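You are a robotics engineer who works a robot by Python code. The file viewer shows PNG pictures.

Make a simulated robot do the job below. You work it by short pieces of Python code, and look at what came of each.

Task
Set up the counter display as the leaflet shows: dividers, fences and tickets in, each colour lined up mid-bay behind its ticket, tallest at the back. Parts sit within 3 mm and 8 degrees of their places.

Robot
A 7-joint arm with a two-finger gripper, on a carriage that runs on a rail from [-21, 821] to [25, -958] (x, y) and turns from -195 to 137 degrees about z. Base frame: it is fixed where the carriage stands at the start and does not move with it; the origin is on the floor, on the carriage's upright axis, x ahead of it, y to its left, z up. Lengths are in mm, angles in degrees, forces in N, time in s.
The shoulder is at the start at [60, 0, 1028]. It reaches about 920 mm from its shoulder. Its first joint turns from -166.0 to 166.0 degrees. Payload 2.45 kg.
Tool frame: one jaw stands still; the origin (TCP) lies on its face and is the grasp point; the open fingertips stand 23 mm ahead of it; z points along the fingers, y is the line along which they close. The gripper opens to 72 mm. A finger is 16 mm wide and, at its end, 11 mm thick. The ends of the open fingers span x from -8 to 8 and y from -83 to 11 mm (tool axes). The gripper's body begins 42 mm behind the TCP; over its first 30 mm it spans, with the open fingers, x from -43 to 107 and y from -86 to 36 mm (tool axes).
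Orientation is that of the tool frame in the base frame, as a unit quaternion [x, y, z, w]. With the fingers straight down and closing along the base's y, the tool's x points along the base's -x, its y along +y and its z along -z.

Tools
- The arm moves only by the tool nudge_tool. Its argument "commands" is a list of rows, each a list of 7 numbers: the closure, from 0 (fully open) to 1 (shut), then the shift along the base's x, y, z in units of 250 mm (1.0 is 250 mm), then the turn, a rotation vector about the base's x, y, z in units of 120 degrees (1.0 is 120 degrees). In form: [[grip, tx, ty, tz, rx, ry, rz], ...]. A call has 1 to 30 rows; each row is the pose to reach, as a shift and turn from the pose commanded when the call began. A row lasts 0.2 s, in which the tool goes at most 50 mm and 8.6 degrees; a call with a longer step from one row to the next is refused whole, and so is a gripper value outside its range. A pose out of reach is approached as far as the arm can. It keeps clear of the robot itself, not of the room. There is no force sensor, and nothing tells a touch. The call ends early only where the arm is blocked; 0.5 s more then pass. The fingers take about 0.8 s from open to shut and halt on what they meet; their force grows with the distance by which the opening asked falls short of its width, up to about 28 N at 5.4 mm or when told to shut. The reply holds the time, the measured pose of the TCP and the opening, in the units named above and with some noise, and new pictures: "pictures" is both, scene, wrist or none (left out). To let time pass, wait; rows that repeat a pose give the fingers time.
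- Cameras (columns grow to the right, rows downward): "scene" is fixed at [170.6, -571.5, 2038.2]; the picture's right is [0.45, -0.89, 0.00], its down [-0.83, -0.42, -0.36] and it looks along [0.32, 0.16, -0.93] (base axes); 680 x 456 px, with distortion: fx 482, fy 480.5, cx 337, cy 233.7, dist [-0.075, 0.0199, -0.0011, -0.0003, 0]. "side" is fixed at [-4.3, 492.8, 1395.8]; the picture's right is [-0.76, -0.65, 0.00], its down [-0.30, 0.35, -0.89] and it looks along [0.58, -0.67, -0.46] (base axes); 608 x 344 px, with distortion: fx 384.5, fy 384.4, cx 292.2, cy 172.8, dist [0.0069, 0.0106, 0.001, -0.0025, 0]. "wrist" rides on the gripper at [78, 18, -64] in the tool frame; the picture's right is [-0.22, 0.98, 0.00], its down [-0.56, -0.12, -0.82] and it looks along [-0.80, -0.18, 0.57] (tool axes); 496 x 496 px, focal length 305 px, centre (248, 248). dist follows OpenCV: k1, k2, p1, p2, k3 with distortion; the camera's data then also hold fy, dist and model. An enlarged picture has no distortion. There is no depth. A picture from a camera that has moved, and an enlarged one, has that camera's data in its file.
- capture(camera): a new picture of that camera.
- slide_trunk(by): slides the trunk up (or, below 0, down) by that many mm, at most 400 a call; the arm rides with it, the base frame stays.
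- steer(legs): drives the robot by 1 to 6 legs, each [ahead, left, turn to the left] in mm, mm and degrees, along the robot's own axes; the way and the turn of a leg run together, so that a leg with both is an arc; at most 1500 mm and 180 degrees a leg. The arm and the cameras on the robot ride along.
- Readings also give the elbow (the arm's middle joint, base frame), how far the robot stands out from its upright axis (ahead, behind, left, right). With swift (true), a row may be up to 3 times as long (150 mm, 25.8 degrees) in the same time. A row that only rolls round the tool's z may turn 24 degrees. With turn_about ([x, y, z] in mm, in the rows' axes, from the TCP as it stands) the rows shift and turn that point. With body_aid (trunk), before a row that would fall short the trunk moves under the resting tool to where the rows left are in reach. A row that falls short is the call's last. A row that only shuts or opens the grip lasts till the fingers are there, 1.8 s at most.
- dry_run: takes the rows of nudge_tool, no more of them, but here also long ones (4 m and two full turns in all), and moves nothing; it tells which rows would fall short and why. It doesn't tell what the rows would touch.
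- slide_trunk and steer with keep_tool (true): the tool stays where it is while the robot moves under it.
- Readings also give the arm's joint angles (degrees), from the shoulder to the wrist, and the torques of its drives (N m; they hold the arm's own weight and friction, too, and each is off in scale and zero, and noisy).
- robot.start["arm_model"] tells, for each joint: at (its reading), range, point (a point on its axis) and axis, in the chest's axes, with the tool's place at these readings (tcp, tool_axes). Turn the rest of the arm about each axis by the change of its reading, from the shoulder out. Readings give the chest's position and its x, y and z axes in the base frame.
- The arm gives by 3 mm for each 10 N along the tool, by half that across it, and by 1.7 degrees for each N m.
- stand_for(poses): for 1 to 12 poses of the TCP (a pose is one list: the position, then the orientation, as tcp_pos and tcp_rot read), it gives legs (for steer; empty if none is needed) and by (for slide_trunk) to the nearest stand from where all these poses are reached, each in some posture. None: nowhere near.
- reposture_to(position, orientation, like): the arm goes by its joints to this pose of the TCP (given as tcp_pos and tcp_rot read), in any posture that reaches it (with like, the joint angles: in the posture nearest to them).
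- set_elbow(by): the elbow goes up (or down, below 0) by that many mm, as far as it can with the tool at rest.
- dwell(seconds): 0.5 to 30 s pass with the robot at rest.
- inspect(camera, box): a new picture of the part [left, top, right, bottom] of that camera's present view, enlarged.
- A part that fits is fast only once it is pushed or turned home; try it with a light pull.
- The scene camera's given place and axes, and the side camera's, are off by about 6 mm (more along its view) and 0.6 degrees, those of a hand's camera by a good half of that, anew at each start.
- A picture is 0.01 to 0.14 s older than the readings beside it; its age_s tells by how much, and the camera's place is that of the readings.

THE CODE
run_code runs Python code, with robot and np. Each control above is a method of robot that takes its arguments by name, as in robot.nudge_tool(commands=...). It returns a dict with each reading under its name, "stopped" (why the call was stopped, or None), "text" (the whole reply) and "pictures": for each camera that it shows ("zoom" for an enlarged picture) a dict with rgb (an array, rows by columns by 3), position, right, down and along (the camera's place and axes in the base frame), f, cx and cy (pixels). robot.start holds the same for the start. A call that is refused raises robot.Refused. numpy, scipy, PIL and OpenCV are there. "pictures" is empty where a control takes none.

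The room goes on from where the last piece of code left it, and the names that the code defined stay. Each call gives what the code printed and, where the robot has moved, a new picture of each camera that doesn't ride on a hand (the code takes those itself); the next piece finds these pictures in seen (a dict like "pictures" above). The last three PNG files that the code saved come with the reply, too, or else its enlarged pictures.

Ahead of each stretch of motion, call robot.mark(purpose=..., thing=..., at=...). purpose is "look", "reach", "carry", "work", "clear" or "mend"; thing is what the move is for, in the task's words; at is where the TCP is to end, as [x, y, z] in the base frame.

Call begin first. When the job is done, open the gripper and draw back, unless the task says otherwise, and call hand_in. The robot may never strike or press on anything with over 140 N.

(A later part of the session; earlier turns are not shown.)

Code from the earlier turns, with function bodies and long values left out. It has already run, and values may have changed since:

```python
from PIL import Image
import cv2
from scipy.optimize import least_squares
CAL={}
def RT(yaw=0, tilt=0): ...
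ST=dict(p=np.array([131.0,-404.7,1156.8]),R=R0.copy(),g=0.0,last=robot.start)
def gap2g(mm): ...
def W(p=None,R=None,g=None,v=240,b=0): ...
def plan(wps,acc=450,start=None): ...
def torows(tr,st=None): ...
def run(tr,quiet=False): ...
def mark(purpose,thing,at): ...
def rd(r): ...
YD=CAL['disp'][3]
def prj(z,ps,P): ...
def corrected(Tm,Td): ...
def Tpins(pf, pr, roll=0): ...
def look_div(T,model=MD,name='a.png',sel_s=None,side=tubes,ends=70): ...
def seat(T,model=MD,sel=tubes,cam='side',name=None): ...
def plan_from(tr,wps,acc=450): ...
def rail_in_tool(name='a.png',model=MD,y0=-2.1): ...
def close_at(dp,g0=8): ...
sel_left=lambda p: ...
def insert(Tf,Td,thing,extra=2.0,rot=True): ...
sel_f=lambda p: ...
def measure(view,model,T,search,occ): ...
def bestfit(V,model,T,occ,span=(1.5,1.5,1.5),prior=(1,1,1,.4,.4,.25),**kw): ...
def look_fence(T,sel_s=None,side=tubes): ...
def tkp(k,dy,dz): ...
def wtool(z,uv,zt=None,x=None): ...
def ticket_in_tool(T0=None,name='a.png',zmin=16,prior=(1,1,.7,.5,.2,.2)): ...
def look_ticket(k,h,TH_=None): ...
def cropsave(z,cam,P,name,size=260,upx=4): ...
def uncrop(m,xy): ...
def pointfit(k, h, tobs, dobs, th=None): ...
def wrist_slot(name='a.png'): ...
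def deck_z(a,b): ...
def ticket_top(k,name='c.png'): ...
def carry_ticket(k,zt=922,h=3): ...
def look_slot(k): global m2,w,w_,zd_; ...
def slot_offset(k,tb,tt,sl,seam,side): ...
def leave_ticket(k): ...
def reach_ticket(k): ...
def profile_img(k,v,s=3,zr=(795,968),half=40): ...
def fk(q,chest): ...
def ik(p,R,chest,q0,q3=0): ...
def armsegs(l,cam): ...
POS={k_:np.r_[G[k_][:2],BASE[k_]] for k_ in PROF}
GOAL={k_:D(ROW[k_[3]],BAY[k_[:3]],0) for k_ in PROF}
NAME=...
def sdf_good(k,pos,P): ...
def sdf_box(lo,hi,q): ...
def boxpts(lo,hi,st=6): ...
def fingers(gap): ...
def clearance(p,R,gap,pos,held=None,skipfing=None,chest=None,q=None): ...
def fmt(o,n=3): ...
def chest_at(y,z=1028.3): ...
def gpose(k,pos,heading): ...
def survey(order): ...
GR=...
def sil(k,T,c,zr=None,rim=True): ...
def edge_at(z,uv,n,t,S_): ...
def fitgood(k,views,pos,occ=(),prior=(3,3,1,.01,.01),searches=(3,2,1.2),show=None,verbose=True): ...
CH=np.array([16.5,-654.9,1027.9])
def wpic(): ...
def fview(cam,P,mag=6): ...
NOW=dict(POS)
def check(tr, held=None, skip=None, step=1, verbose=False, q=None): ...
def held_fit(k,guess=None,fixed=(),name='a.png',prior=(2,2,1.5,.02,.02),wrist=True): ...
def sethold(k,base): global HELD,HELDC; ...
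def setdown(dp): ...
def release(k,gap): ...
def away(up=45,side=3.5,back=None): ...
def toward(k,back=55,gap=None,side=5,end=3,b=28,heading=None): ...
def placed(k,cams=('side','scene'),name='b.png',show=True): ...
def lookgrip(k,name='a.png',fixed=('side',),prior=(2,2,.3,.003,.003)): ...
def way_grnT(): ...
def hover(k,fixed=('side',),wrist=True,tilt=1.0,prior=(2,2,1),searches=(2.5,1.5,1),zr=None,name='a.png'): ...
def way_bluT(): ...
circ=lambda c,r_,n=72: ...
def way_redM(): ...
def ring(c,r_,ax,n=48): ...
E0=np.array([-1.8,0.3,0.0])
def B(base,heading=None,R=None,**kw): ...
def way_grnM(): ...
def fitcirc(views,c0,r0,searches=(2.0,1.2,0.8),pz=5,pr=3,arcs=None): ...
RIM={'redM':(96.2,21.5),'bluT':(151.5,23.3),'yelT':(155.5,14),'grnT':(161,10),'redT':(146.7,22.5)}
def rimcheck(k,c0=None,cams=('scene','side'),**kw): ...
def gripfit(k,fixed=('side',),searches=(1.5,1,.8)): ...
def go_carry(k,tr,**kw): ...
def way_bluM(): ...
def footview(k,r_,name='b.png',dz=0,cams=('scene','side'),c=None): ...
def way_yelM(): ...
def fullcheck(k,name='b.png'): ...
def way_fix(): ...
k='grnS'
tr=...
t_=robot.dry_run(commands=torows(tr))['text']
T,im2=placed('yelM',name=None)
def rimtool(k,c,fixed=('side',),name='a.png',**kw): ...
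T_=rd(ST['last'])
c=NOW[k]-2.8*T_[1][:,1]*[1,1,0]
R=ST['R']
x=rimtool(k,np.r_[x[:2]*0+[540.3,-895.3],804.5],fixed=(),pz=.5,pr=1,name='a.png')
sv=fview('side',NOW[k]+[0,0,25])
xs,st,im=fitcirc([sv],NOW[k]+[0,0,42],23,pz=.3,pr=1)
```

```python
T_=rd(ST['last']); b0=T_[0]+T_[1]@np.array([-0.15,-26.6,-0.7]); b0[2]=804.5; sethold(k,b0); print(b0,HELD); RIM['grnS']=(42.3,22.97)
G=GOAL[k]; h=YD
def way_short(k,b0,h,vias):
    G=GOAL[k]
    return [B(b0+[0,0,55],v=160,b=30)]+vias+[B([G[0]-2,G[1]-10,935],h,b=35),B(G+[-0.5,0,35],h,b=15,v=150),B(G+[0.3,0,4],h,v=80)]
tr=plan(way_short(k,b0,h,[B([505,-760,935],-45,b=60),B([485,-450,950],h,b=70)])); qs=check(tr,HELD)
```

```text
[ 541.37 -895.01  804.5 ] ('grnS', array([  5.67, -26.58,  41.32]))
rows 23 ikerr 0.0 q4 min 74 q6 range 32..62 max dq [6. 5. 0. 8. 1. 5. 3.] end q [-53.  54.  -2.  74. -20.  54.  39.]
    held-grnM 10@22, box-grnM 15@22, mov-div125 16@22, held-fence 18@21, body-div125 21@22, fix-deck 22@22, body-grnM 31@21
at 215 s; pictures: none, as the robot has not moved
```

```python
go_carry(k,tr)
def hover2(k,fixed=('side',),name='a.png'):
    T_=rd(ST['last']); g=T_[0]+T_[1]@HELD[1]; G=GOAL[k]; print('kin',g-G,'cmd+E0',ST['p']+E0+ST['R']@HELD[1]-G); h_,r_=RIM[k]; c=g+[0,0,h_]; ims=[]
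    x,st,im=fitcirc([wpic()],c,r_,pz=5,pr=.02,searches=(1.2,.8,.6)); print(' wrist',x[:3]-G-[0,0,h_],st); ims.append(im)
    for cam in fixed:
        sv=fview(cam,c,6); xs,st,im=fitcirc([sv],x[:3],r_,pz=.05,pr=.3,searches=(1.5,1,.7)); print(' ',cam,xs[:3]-G-[0,0,h_],xs[3].round(1),st,'lateral(right) %.2f'%((xs[:3]-G-[0,0,h_])@sv[1][1][:,0])); ims.append(im)
    Image.fromarray(cv2.resize(np.hstack(ims),None,fx=1.4,fy=1.4)).save(name)
hover2(k)
```

```text
t 220.3 cmd [ 494.13 -162.31  879.94] err [-1.73  0.71 -0.24] rot [-0.    0.2   0.05] gap 53.2 stop None 
  q [-42.9, 55.4, 15.6, 74.5, -40.5, 57.0, 51.2] tau [-0.1, -29.81, 2.09, -7.37, -0.08, 0.04, -0.05] elbow [329.3, -402.9, 1228.4]
kin [0.25 0.41 3.76] cmd+E0 [0.3 0.  4. ]
 wrist [-0.45  0.67  4.38] [(63, 0.05)]
  side [-0.18  0.29  4.38] 23.2 [(37, 0.06)] lateral(right) -0.05
at 220 s; pictures: scene, side, a.png
```

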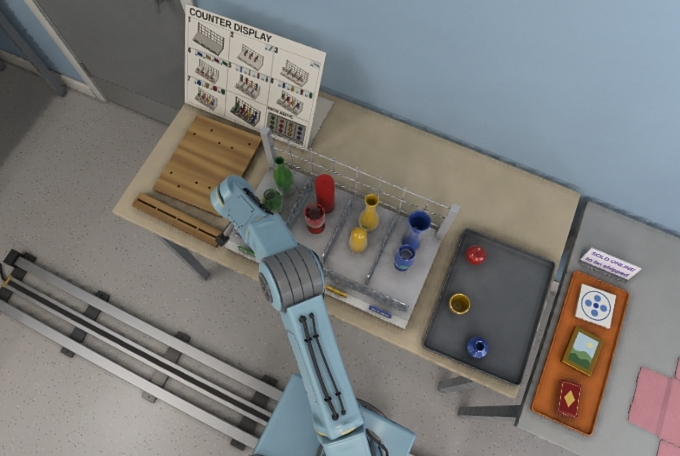

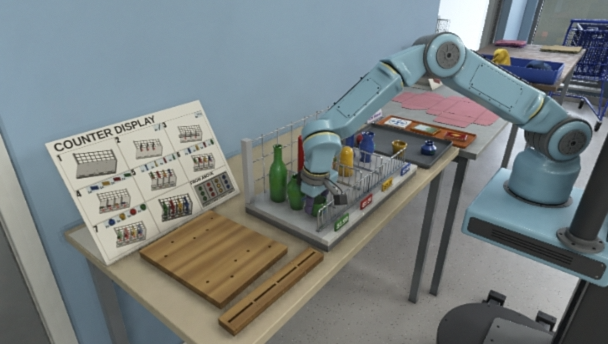

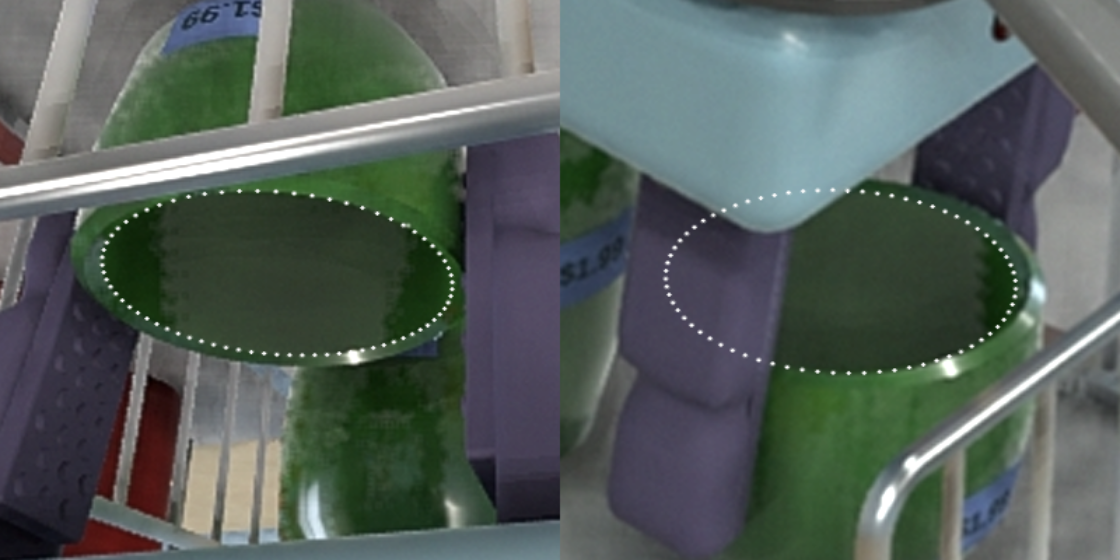

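```python
def toward(k,back=55,gap=None,side=5,end=3,b=28,heading=None):
    p,R=gpose(k,POS[k],GR[k][3] if heading is None else heading); p=p-np.array([-1.8,0,0]); y_,z_=R[:,1],R[:,2]; gap=gap or min(2*GR[k][4]+15,72)
    return [W(p-back*z_+side*y_,R,gap2g(gap),b=b),W(p+end*y_,R,v=100)]
r=setdown([0.1,-0.2,-5.0]); hover2(k)
NOW[k]=GOAL[k].copy(); ST2=dict(ST); ST2['g']=gap2g(61)
def way_redS(): return away(80,side=3)+[W([480,-240,985],b=40),W([500,-620,985],RT(20,8),gap2g(66),b=60),W([610,-722,950],RT(42,8),b=40)]+toward('redS',back=55,gap=66,b=25)
tr=plan(way_redS(),start=ST2); qs=check(tr); t_=robot.dry_run(commands=torows(tr))['text']; print(t_)
```

```text
t 220.8 cmd [ 494.23 -162.51  874.94] err [-2.93 -1.09  0.06] rot [-0.11  0.2   0.04] gap 53.2 stop None 
  q [-43.0, 55.6, 15.4, 74.8, -40.4, 56.4, 51.7] tau [0.16, -27.43, 1.95, -7.07, -0.1, -0.04, -0.14] elbow [328.6, -405.2, 1227.1]
kin [-0.86 -1.67 -0.88] cmd+E0 [ 0.4 -0.2 -1. ]
 wrist [-1.89 -1.21 -0.1 ] [(49, 0.08)]
  side [-0.96 -0.91 -0.1 ] 23.2 [(37, 0.1)] lateral(right) 1.32
rows 23 ikerr 0.0 q4 min 74 q6 range 35..64 max dq [ 7.  5.  0.  8.  3.  5. 13.] end q [ 17.  52.  15.  91. -21.  39. -51.]
    fix-redS 2@22, fix-grnS 3@0, mov-grnS 5@0, mov-div125 12@0, mov-redS 13@21, fix-table 18@22, mov-table 18@22
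every row is in reach
at 221 s; pictures: scene, side, a.png
```

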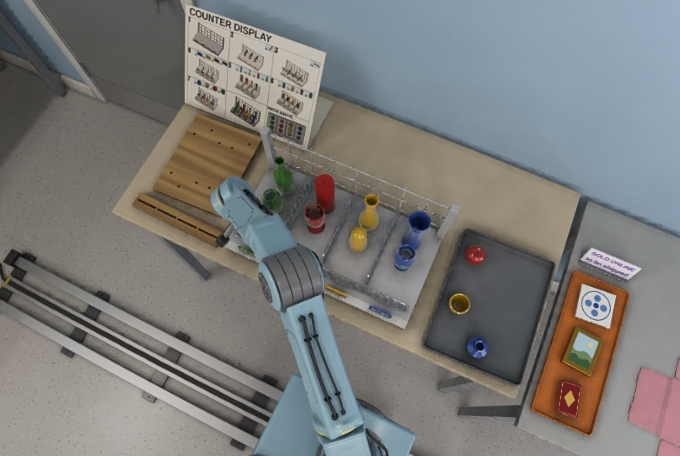

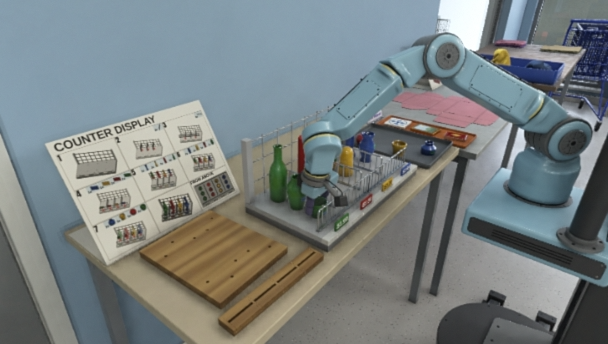

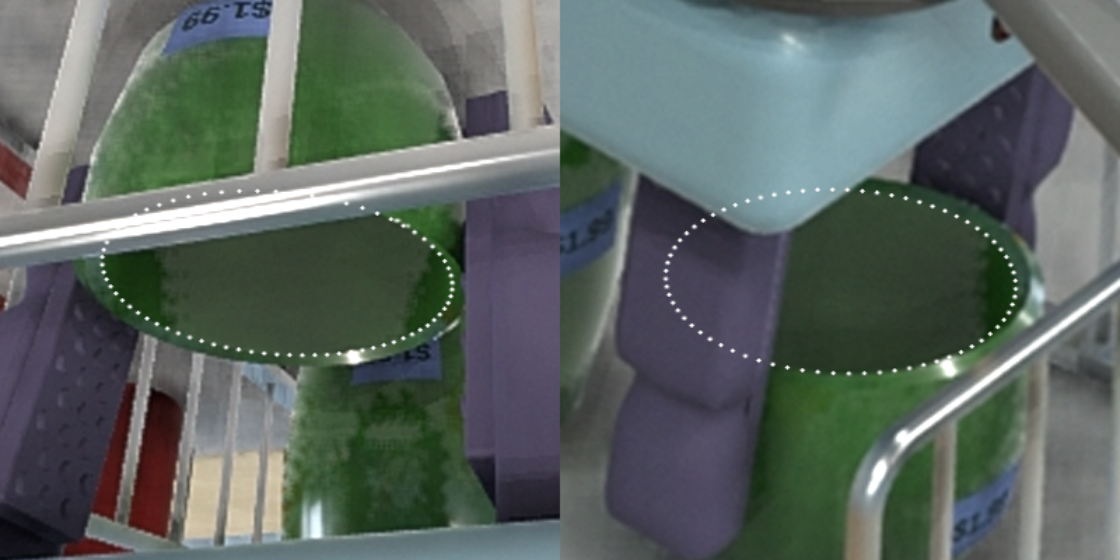

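```python
r=release('grnS',61)
k='redS'; tr=plan(way_redS()); mark('reach',NAME[k],tr[-1][0]); r=run(tr)
x,im=rimcheck('grnS',GOAL['grnS']+[-1,-1,0]); Image.fromarray(im).save('b.png')
dp,T=lookgrip(k,fixed=('side',))
```

```text
t 226.4 cmd [ 661.32 -708.62  841.86] err [-2.12 -0.78 -0.96] rot [-0.3   0.14  0.06] gap 65.1 stop None 
  q [24.0, 54.1, 26.3, 91.3, -37.4, 41.1, -39.2] tau [0.44, -27.86, 3.84, -5.63, 0.01, -0.3, -0.04] elbow [404.1, -778.2, 1239.0]
grnS off [-1.   -1.36] h 42.1 r 23.2 [(72, 0.04), (71, 0.05)]
redS d [-0.5   0.06  0.03  0.   -0.    0.62 -0.12] sd [0.67 0.38 0.29] n [23, 9] med [0.24, 0.05]
wanted - now (tool axes) [-0.55 -2.26 -0.92]  base [ 1.83 -1.4   0.99] from prior [-0.88 -2.64 -0.85]
at 226 s; pictures: scene, side, b.png, a.png
```

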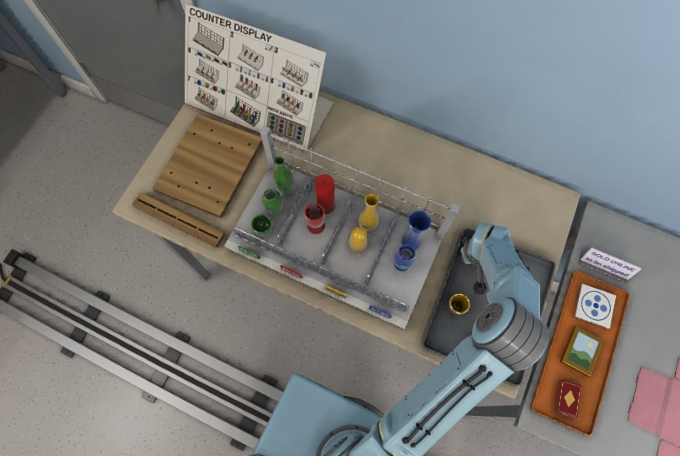

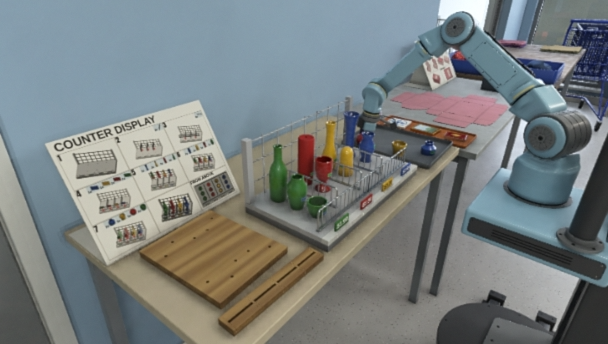

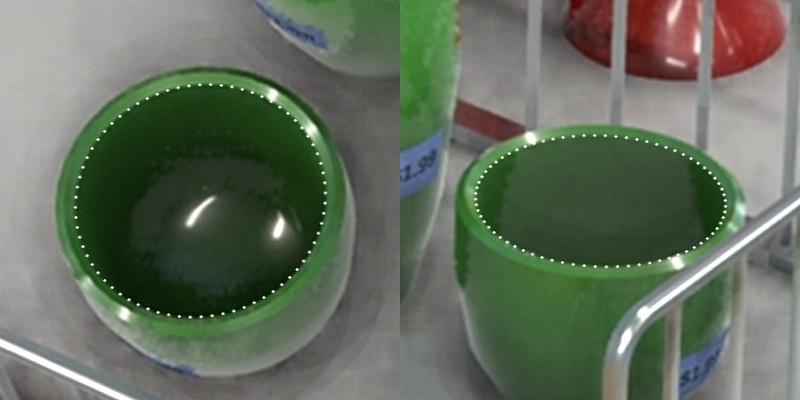

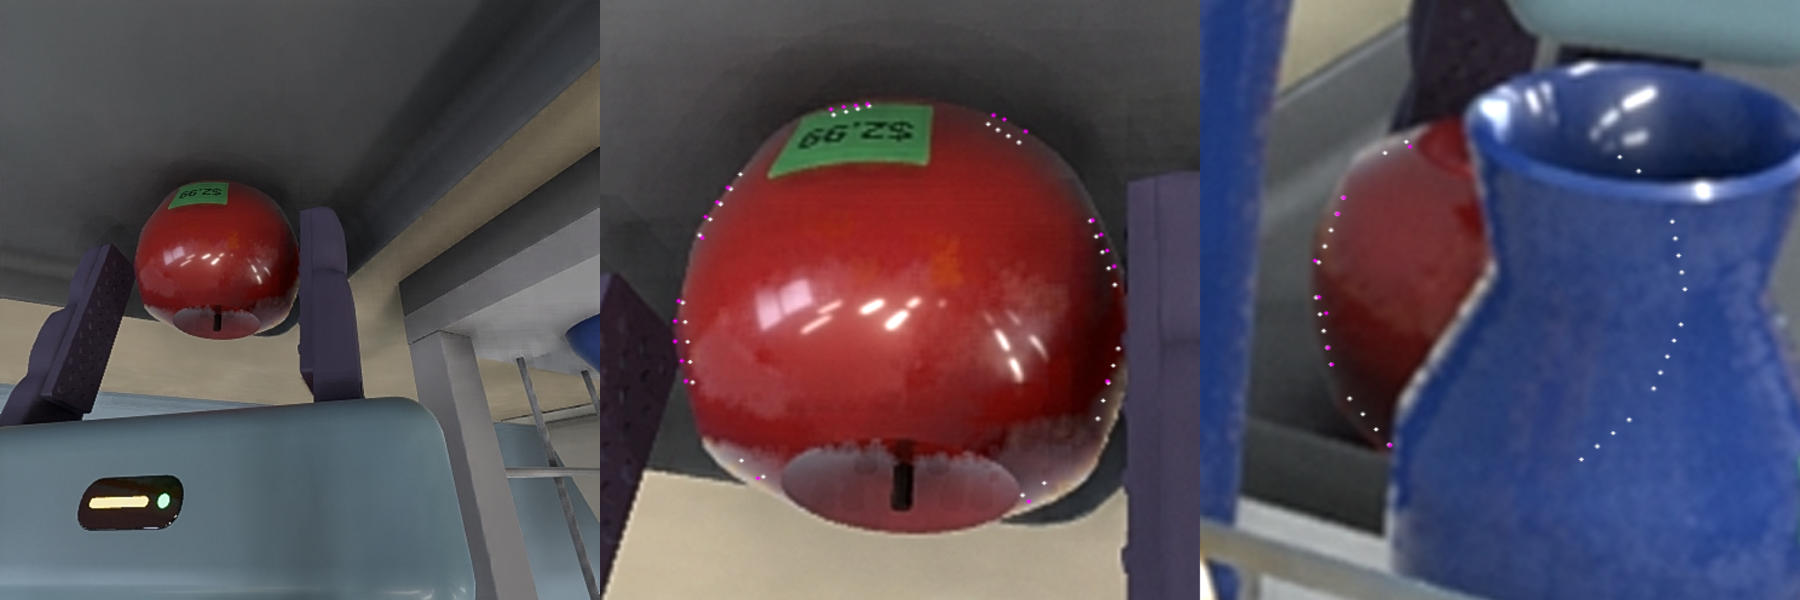

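```python
NOW['grnS']=GOAL['grnS']+[-1,-1.4,0]
R=ST['R']; r=close_at(R@np.array([-0.6,-2.1,-0.5]),g0=58)
b0=gripfit(k,fixed=())
G=GOAL[k]; h=YD
tr=plan(way_short(k,b0,h,[B([570,-725,925],35,b=50),B([490,-640,950],15,b=45),B([485,-430,952],h,b=50)])); qs=check(tr,HELD)
```

```text
t 227.5 cmd [ 663.12 -709.83  842.44] err [-2.32 -1.17 -0.44] rot [-0.07 -0.14 -0.05] gap 50.3 stop None 
  q [24.1, 54.1, 26.5, 90.9, -37.3, 41.2, -39.5] tau [0.67, -26.58, 4.22, -6.06, 0.03, -0.3, -0.1] elbow [401.4, -781.2, 1240.0]
redS d [ 0.15 -0.18  0.    0.    0.    0.99] sd [0.88 0.55 0.29] n [17] med [0.19]
[ 680.33 -728.83  804.5 ] ('redS', array([  2.68, -26.22,  37.56]))
rows 19 ikerr 0.0 q4 min 90 q6 range 35..52 max dq [ 7.  7.  0.  8.  3.  4. 14.] end q [-25.  47.  26.  98. -53.  45.  63.]
    box-redM 8@18, held-redM 16@15, body-div0 17@18, body-div125 17@18, fix-div125 18@17, mov-div0 18@16, fix-deck 18@18
at 228 s; pictures: scene, side, a.png
```

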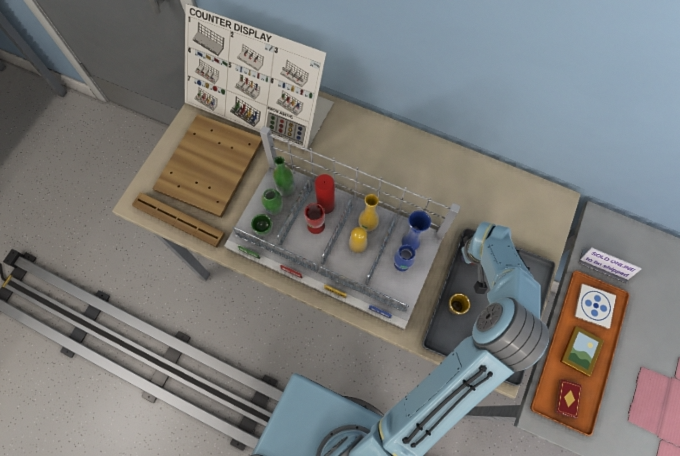

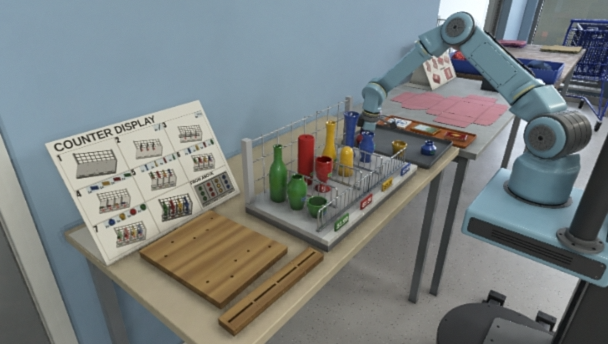

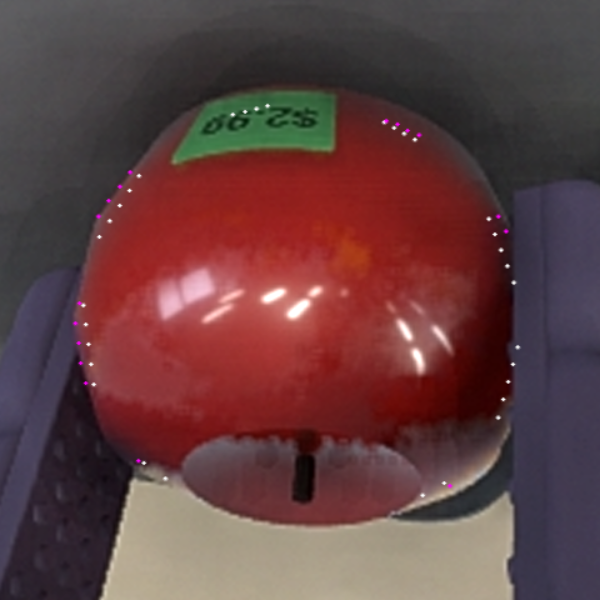

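```python
HELD=(k,np.array([3.4,-25.2,37.2]))
wps=way_short(k,b0,h,[B([570,-725,925],35,b=50),B([490,-640,950],15,b=45),B([485,-430,952],h,b=50)]); wps[0]=W(ST['p']+[0,0,55],v=160,b=30); wps[-1]=B(G+[0,0,4.5],h,v=80)
tr=plan(wps); qs=check(tr,HELD)
go_carry(k,tr); T=hover(k,('side',),tilt=.01,searches=(1.5,1,.8))
```

```text
rows 19 ikerr 0.0 q4 min 90 q6 range 35..52 max dq [ 7.  7.  0.  8.  3.  4. 14.] end q [-25.  47.  26.  99. -53.  45.  63.]
    box-redM 8@18, held-redM 16@15, mov-div0 17@16, body-div0 18@18, body-div125 18@18, fix-deck 18@18, mov-deck 18@18
t 231.8 cmd [ 495.59 -288.69  876.03] err [-1.09 -0.01  0.37] rot [-0.01 -0.26  0.28] gap 50.3 stop None 
  q [-33.1, 45.1, 14.2, 99.0, -38.8, 39.2, 54.5] tau [0.56, -26.22, 1.97, -5.78, -0.03, 0.11, -0.12] elbow [334.2, -473.1, 1290.2]
kin [ 1.   -0.3   4.88]  cmd [ 0.08 -0.78  3.87]
redS d [-0.16 -0.99 -0.02  0.   -0.   -0.15  0.03] sd [0.97 0.71 0.73] n [15, 7] med [0.15, 0.36]
   base - goal [ 0.84 -1.3   4.86] lean [ 0. -0.]
redS d [-0.16 -0.99 -0.02  0.   -0.   -0.15  0.03] sd [0.97 0.71 0.73] n [15, 7] med [0.15, 0.36]
   base - goal [ 0.84 -1.3   4.86] lean [ 0. -0.]
at 232 s; pictures: scene, side, a.png
```

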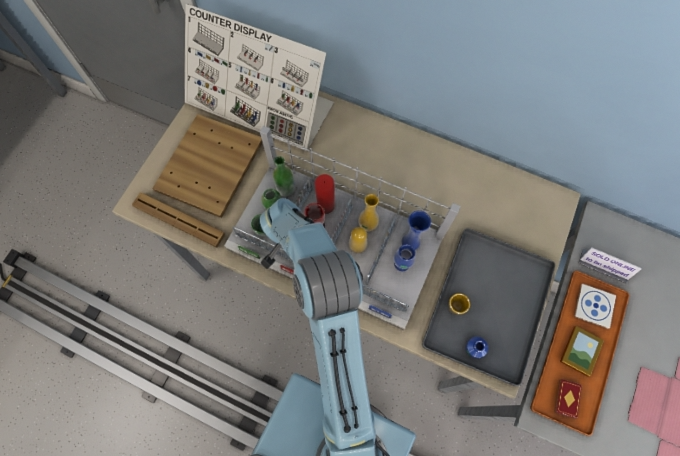

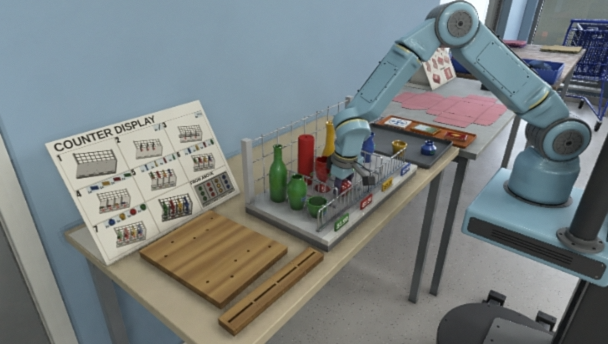

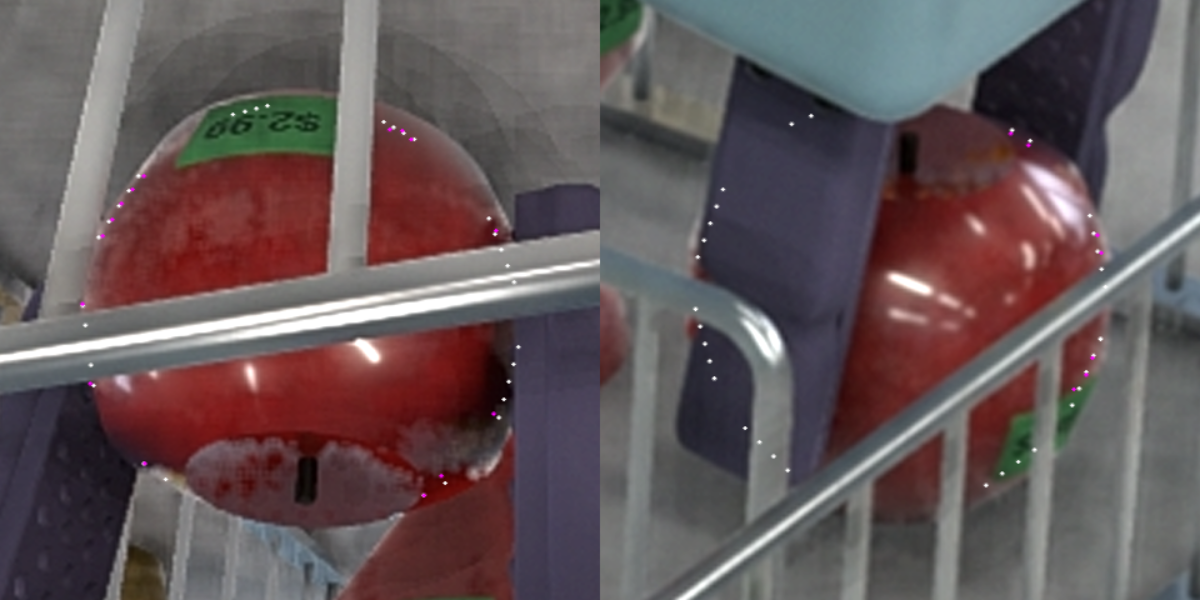

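```python
def wick(views,c,rad=5):
    rays=[]; ims=[]
    for z,ps in views:
        uv,dep=prj(z,ps,c[None]); uv=uv[0]; sc=z['f']/dep[0]; im=np.asarray(z['rgb']).astype(float); yy,xx=np.mgrid[:im.shape[0],:im.shape[1]]
        m=(xx-uv[0])**2+(yy-uv[1])**2<(rad*sc)**2; red=im[...,0]; lo=np.percentile(red[m],1.5); hi=np.median(red[m]); wgt=np.clip((hi*.6+lo*.4-red),0,None)*m*(im[...,2]<np.median(im[...,2][m])*0.8+5)
        u=np.array([(wgt*xx).sum(),(wgt*yy).sum()])/wgt.sum(); rays.append((z,ps,u))
        s_=300/(14*sc); o=cv2.warpAffine(im.astype('uint8'),np.array([[s_,0,150-u[0]*s_],[0,s_,150-u[1]*s_]]),(300,300),flags=cv2.INTER_CUBIC); o=np.clip(o*1.5,0,255).astype('uint8'); cv2.circle(o,(150,150),3,(0,255,0),-1); ims.append(o)
    so=least_squares(lambda P:np.concatenate([(prj(z,ps,P[None])[0][0]-u)*prj(z,ps,P[None])[1][0]/z['f'] for z,ps,u in rays]),c)
    return so.x,so.fun,np.hstack(ims)
c=G+[0.3,-1,4.8+47]
P,f_,im=wick([wpic(),fview('side',c)],c,4); print(P-G,f_); Image.fromarray(cv2.resize(im,None,fx=1.5,fy=1.5)).save('a.png')
```

```text
[ 0.21 -0.06 49.7 ] [ 0.03 -0.1   0.01 -0.1 ]
at 232 s; pictures: a.png
```

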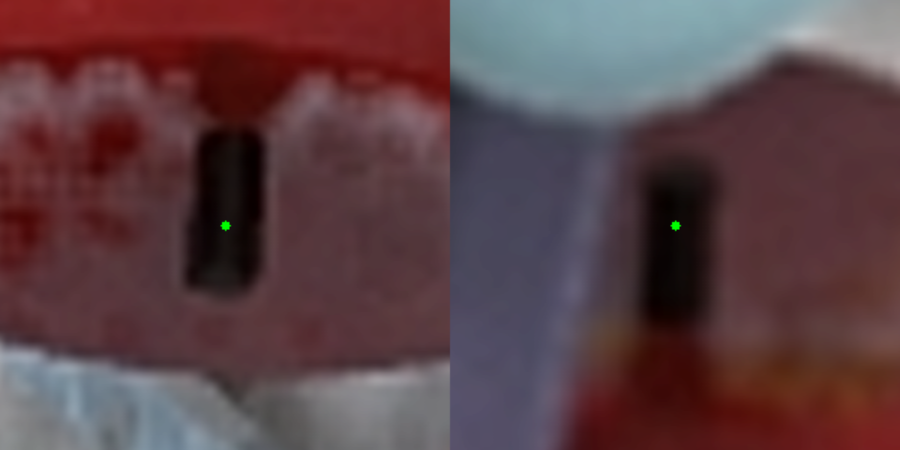

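```python
r=setdown([0.1,0,-5.0])
c=G+[0.2,0,45.5]; P,f_,im=wick([wpic(),fview('side',c)],c,4); print(P-G,f_); Image.fromarray(cv2.resize(im,None,fx=1.5,fy=1.5)).save('a.png')
NOW[k]=GOAL[k].copy(); ST2=dict(ST); ST2['g']=gap2g(59)
def way_yelS(): return away(80,side=3)+[W([480,-370,980],b=40),W([485,-640,975],RT(42,8),gap2g(66),b=50)]+toward('yelS',back=62,gap=66,b=30)
tr=plan(way_yelS(),start=ST2); qs=check(tr); t_=robot.dry_run(commands=torows(tr))['text']; print(t_)
```

```text
t 232.2 cmd [ 495.69 -288.69  871.03] err [-0.89 -0.01  0.67] rot [-0.03 -0.26  0.51] gap 50.3 stop None 
  q [-33.3, 45.5, 13.9, 99.0, -38.9, 38.7, 54.9] tau [0.38, -23.75, 1.74, -5.57, -0.08, 0.17, -0.01] elbow [335.6, -472.2, 1286.9]
[ 0.54 -0.12 44.99] [-0.12  0.37 -0.02  0.39]
rows 18 ikerr 0.0 q4 min 98 q6 range 18..48 max dq [ 7.  4.  0.  5.  5.  4. 18.] end q [ 22.  40.  14. 122. -11.  18. -62.]
    fix-yelS 2@17, fix-redS 2@0, mov-redS 5@0, box-redM 11@0, mov-div0 12@0, mov-yelS 13@16, fix-div125 15@1
every row is in reach
at 232 s; pictures: scene, side, a.png
```

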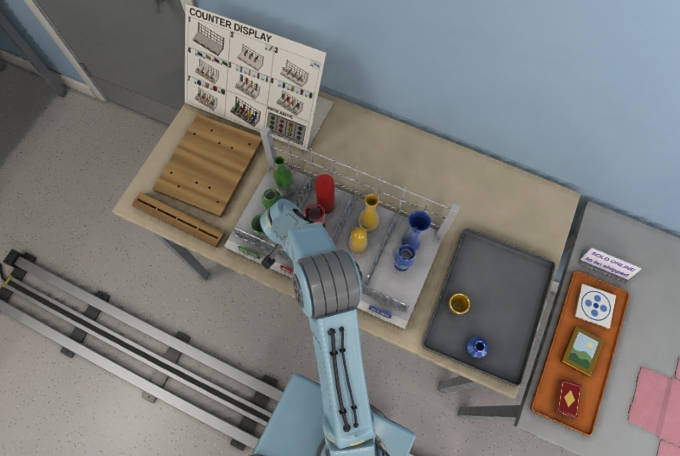

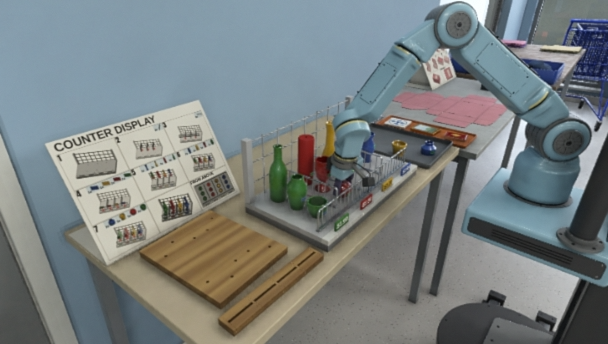

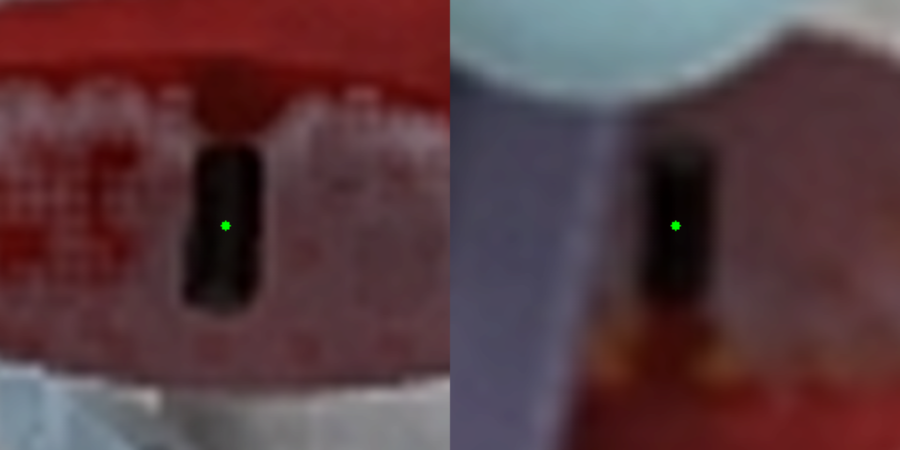

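```python
r=release('redS',59)
k='yelS'; tr=plan(way_yelS()); mark('reach',NAME[k],tr[-1][0]); r=run(tr)
c=GOAL['redS']+[0.3,0,45.5]; P,f_,im=wick([fview('scene',c),fview('side',c)],c,4); print('redS',P-GOAL['redS'],f_); Image.fromarray(im).save('b.png')
RIM['yelS']=(45,22.3)
T_=rd(ST['last']); c=NOW[k]; x=rimtool(k,c,fixed=(),pz=.5,pr=1,name='c.png')
dp,T=lookgrip(k,fixed=('side',))
```

```text
t 236.8 cmd [ 511.72 -719.26  846.96] err [-0.62 -0.94  0.14] rot [-0.1   0.03  0.2 ] gap 65.2 stop None 
  q [32.6, 42.0, 27.0, 122.2, -40.2, 21.5, -36.5] tau [-0.09, -21.49, 3.36, -3.87, -0.01, -0.19, -0.05] elbow [337.9, -799.0, 1307.2]
redS [ 0.53 -1.61 44.03] [ 0.01 -0.14  0.12  0.06]
yelS rim [ 533.16 -736.73  849.48   22.09] [(70, 0.05)] in tool [ -0.78 -27.56  -2.27]
yelS d [ 0.45 -0.09  0.27 -0.   -0.    0.79  0.02] sd [0.48 0.28 0.28] n [51, 33] med [0.17, 0.38]
wanted - now (tool axes) [-0.22 -1.9  -0.1 ]  base [ 1.63 -1.    0.13] from prior [ 0.01 -1.49  0.14]
at 237 s; pictures: scene, side, b.png, c.png, a.png
```

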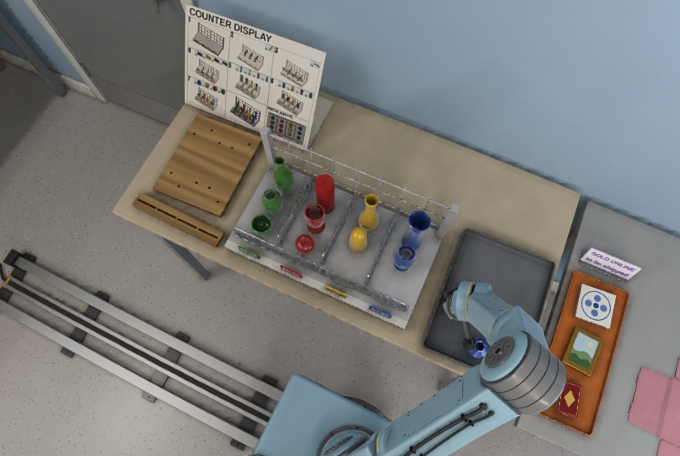

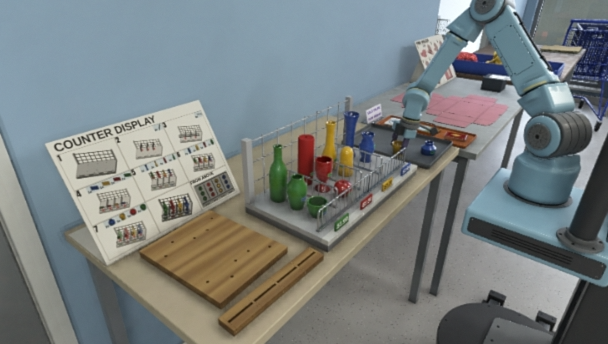

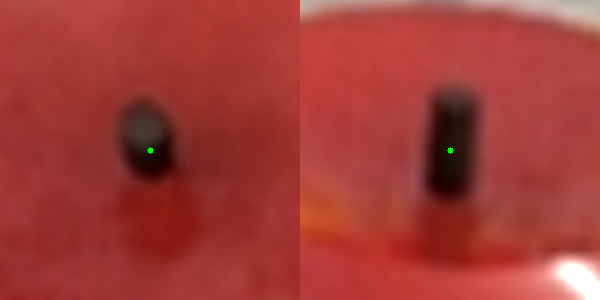

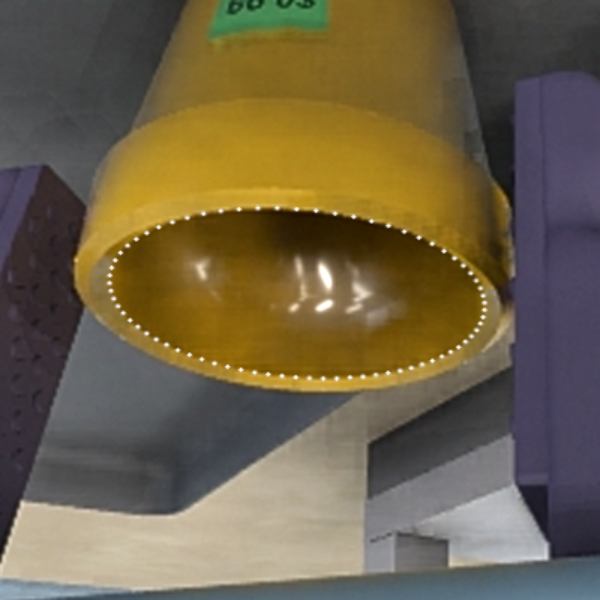

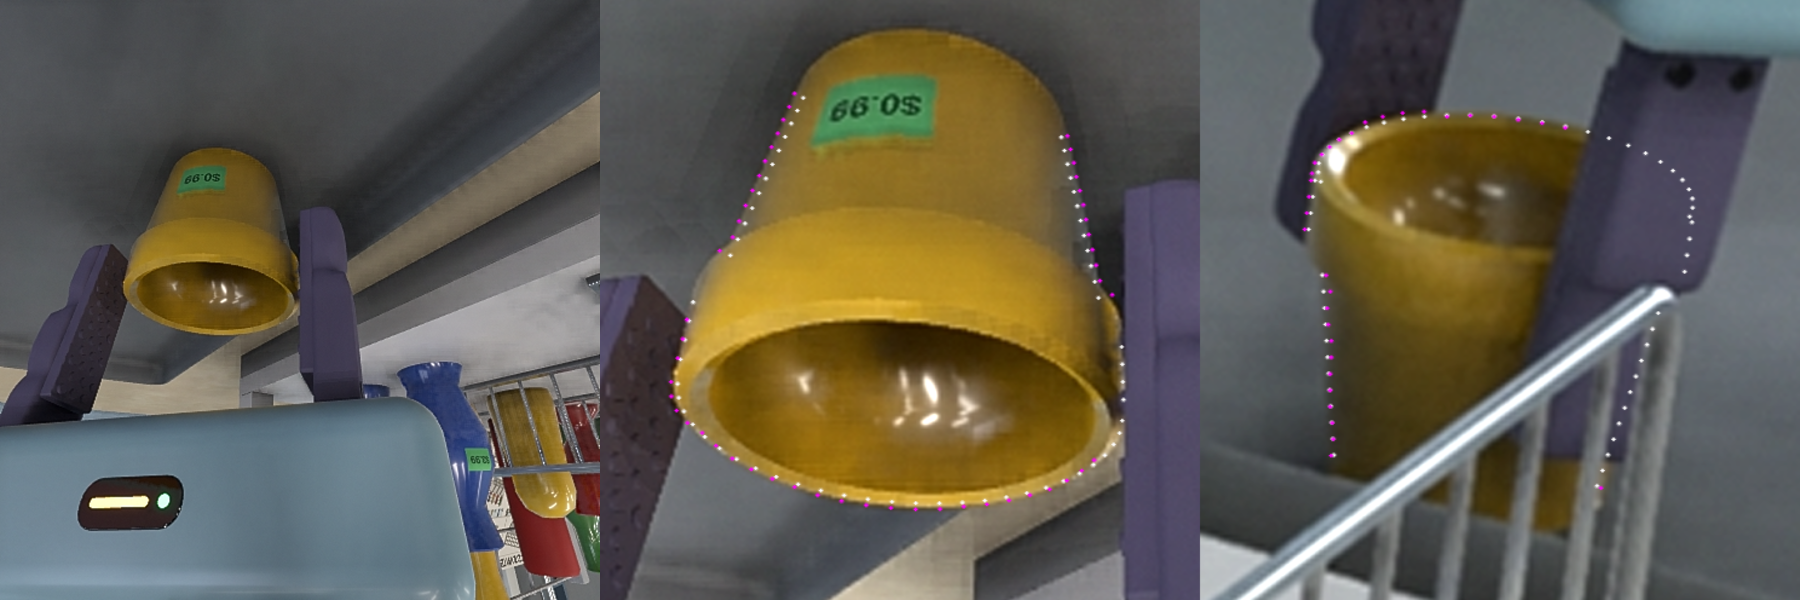

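```python
NOW['redS']=GOAL['redS']+[.6,-1.4,0]
R=ST['R']; r=close_at(R@np.array([-0.4,-1.9,0]),g0=58)
x=rimtool(k,NOW[k],fixed=(),pz=.5,pr=1,name='c.png')
T_=rd(ST['last']); ct=(x[:3]-T_[0])@T_[1]; cam_=CAL['CM']; s_=(-ST['last']['finger_gap']/2-0.2-cam_[1])/(ct[1]-cam_[1]); print('scale',s_,cam_+s_*(ct-cam_))
s_=1+(s_-1)*.5; ct=cam_+s_*(ct-cam_); b0=T_[0]+T_[1]@ct; RIM[k]=(b0[2]-804.5,x[3]*s_); b0[2]=804.5; sethold(k,b0); print(HELD,RIM[k])
G=GOAL[k]; h=YD
wps=way_short(k,b0,h,[B([500,-690,940],38,b=45),B([487,-540,950],8,b=40)]); wps[-1]=B(G+[0.3,0.6,4],h,v=80)
tr=plan(wps); qs=check(tr,HELD)
```

```text
t 237.9 cmd [ 513.46 -720.12  847.02] err [-1.86  0.32  0.68] rot [-0.15 -0.12  0.09] gap 50.2 stop None 
  q [32.6, 42.0, 27.0, 122.0, -40.3, 21.6, -36.5] tau [0.29, -20.48, 3.3, -3.58, 0.05, -0.13, -0.12] elbow [337.9, -799.0, 1307.2]
yelS rim [ 532.12 -734.76  849.5    22.26] [(69, 0.06)] in tool [ -1.03 -25.38  -1.59]
scale 0.9981201586649278 [ -0.88 -25.3   -1.71]
('yelS', array([  5.28, -25.2 ,  42.96])) (np.float64(45.04474974492177), np.float64(22.23572814465502))
rows 16 ikerr 0.0 q4 min 113 q6 range 24..43 max dq [ 7.  6.  0.  4.  7.  3. 16.] end q [-11.  40.  27. 114. -55.  35.  62.]
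    mov-div-125 17@13, held-yelM 18@15, fix-div0 18@15, held-fence 19@13, box-yelM 23@15, body-div-125 23@15, held-div-125 33@13
at 238 s; pictures: scene, side, c.png
```

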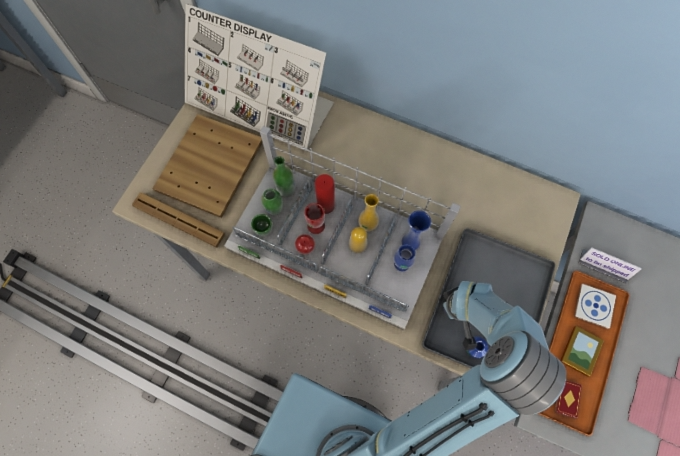

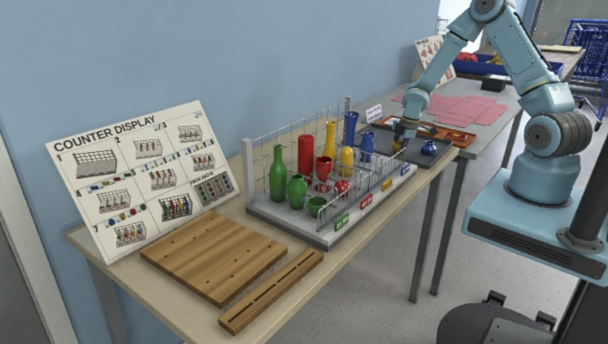

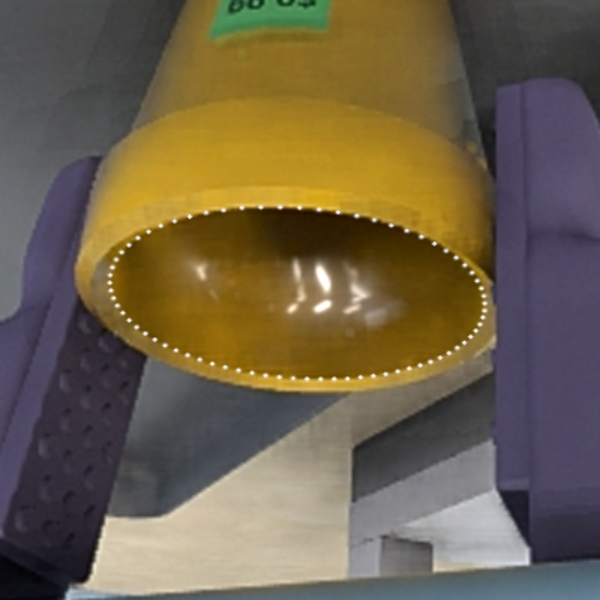

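```python
go_carry(k,tr); hover2(k)
```

```text
t 241.6 cmd [ 500.35 -413.02  881.5 ] err [-2.45  0.42  0.3 ] rot [-0.24  0.2   0.26] gap 50.2 stop None 
  q [-20.8, 37.9, 13.8, 114.4, -38.3, 28.8, 50.3] tau [0.7, -21.99, 1.38, -4.86, -0.09, -0.02, -0.02] elbow [334.4, -544.9, 1326.7]
kin [-0.38  0.54  4.4 ] cmd+E0 [0.3 0.6 4. ]
 wrist [-0.11  0.52  4.28] [(67, 0.08)]
  side [ 0.37 -2.17  4.28] 23.6 [(35, 0.08)] lateral(right) 1.14
at 242 s; pictures: scene, side, a.png
```

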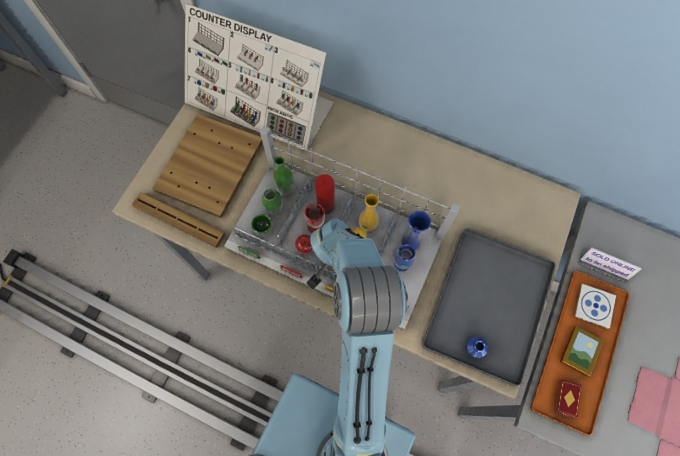

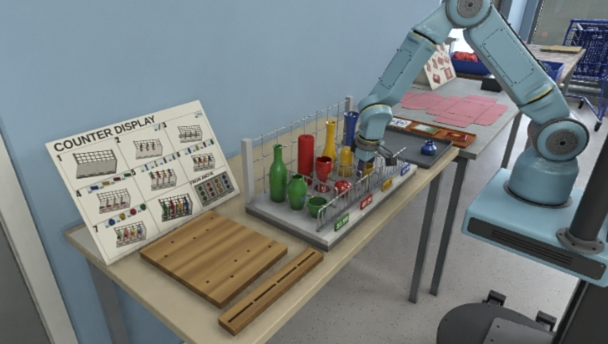

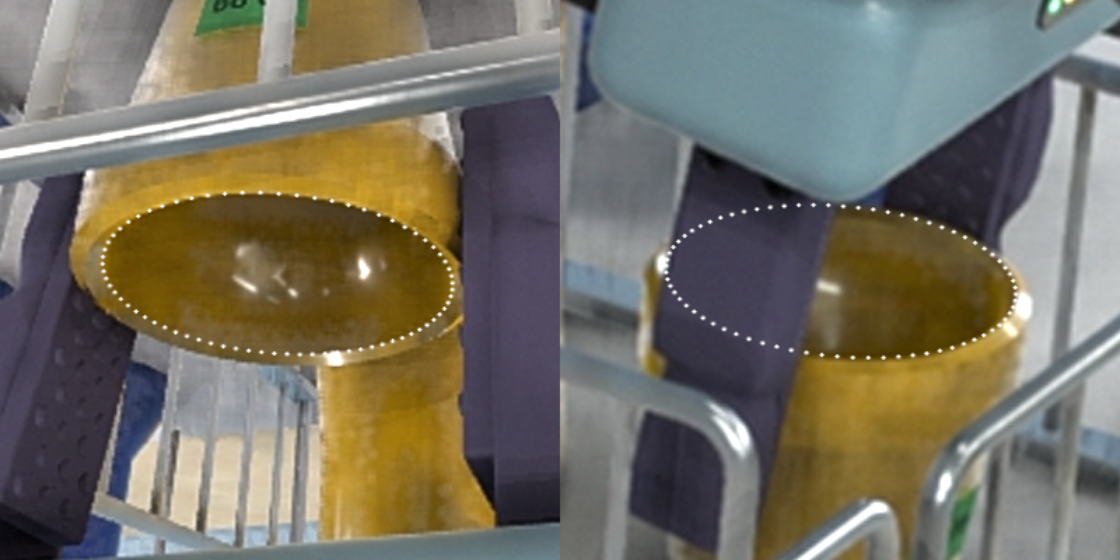

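```python
r=setdown([0.4,0.4,-5.2]); hover2(k)
NOW[k]=GOAL[k].copy(); ST2=dict(ST); ST2['g']=gap2g(59)
k2='bluS'; g_=GR[k2]; pos=dict(NOW); pos[k2]=GOAL[k2]
for zc,s,tl in((820,17,6),(822,18,6),(822,18,3)):
  GR[k2]=(zc,s,tl)+g_[3:]
  p,R=gpose(k2,POS[k2],-28); q,e=ik(p,R,CH,[20,38,0,128,-9,9,12]); print(zc,s,tl,'pick',p.round(),q.round(),fmt(clearance(p+R[:,1]*2,R,66,NOW,skipfing=k2,chest=CH,q=q),3))
  for hd in (-10,YD,12):
    p,R=gpose(k2,GOAL[k2],hd); q,e=ik(p,R,CH,[-16,36,0,123,-10,18,15]); print('   ',hd,p.round(),q.round(),fmt(clearance(p+R[:,1]*2,R,60,pos,skipfing=k2,chest=CH,q=q),5))
GR[k2]=g_
```

```text
t 242.1 cmd [ 500.75 -412.62  876.3 ] err [-1.35  0.72  0.6 ] rot [-0.35 -0.04  0.14] gap 50.2 stop None 
  q [-21.1, 38.5, 13.3, 114.2, -38.4, 28.2, 50.8] tau [0.05, -19.74, 1.32, -4.95, -0.08, -0.1, -0.08] elbow [335.9, -543.9, 1323.6]
kin [ 1.24  1.16 -0.45] cmd+E0 [ 0.7  1.  -1.2]
 wrist [ 1.15  1.3  -0.46] [(65, 0.06)]
  side [ 1.59 -0.91 -0.46] 22.7 [(22, 0.1)] lateral(right) -0.62
820 17 6 pick [ 466. -797.  837.] [ 20.  38.   0. 128.  -9.   9.  12.] fix-table 13, mov-table 13, body-bluS 29
    -10 [ 506. -538.  867.] [-16.  36.  -0. 122. -14.  20.  30.] box-bluM 8, fix-deck 9, mov-deck 9, body-div-125 9, body-fence 10
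    1.5587042784942644 [ 501. -538.  867.] [-16.  36.  -0. 123. -10.  18.  15.] fix-deck 9, mov-deck 9, body-div-125 9, box-bluM 10, fix-div-125 16
    12 [ 496. -539.  867.] [-16.  35.   0. 124.  -6.  17.   1.] fix-deck 9, mov-deck 9, body-fence 10, body-div-125 11, box-bluM 13
822 18 6 pick [ 466. -797.  840.] [ 20.  38.   0. 128.  -8.  10.  12.] fix-table 16, mov-table 16, body-bluS 32
    -10 [ 506. -538.  870.] [-16.  36.  -0. 122. -14.  20.  30.] box-bluM 9, fix-deck 12, mov-deck 12, body-div-125 12, body-fence 12
    1.5587042784942644 [ 501. -538.  870.] [-16.  35.  -0. 123. -10.  19.  15.] box-bluM 10, fix-deck 12, mov-deck 12, body-div-125 12, fix-div-125 16
    12 [ 496. -539.  870.] [-16.  35.   0. 124.  -6.  18.   1.] fix-deck 12, mov-deck 12, body-fence 12, box-bluM 13, body-div-125 13
822 18 3 pick [ 467. -798.  840.] [ 20.  38.   0. 126.  -6.  15.   6.] fix-table 16, mov-table 16, body-bluS 33
    -10 [ 507. -538.  870.] [-16.  36.  -0. 120. -10.  24.  23.] box-bluM 4, fix-deck 12, mov-deck 12, body-div-125 13, fix-div-125 15
    1.5587042784942644 [ 501. -538.  870.] [-16.  36.   0. 121.  -8.  23.  10.] box-bluM 6, fix-deck 12, mov-deck 12, body-div-125 13, fix-div-125 16
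    12 [ 497. -538.  870.] [-16.  36.   0. 122.  -6.  23.  -2.] box-bluM 9, fix-deck 12, mov-deck 12, body-div-125 14, body-fence 15
at 242 s; pictures: scene, side, a.png
```

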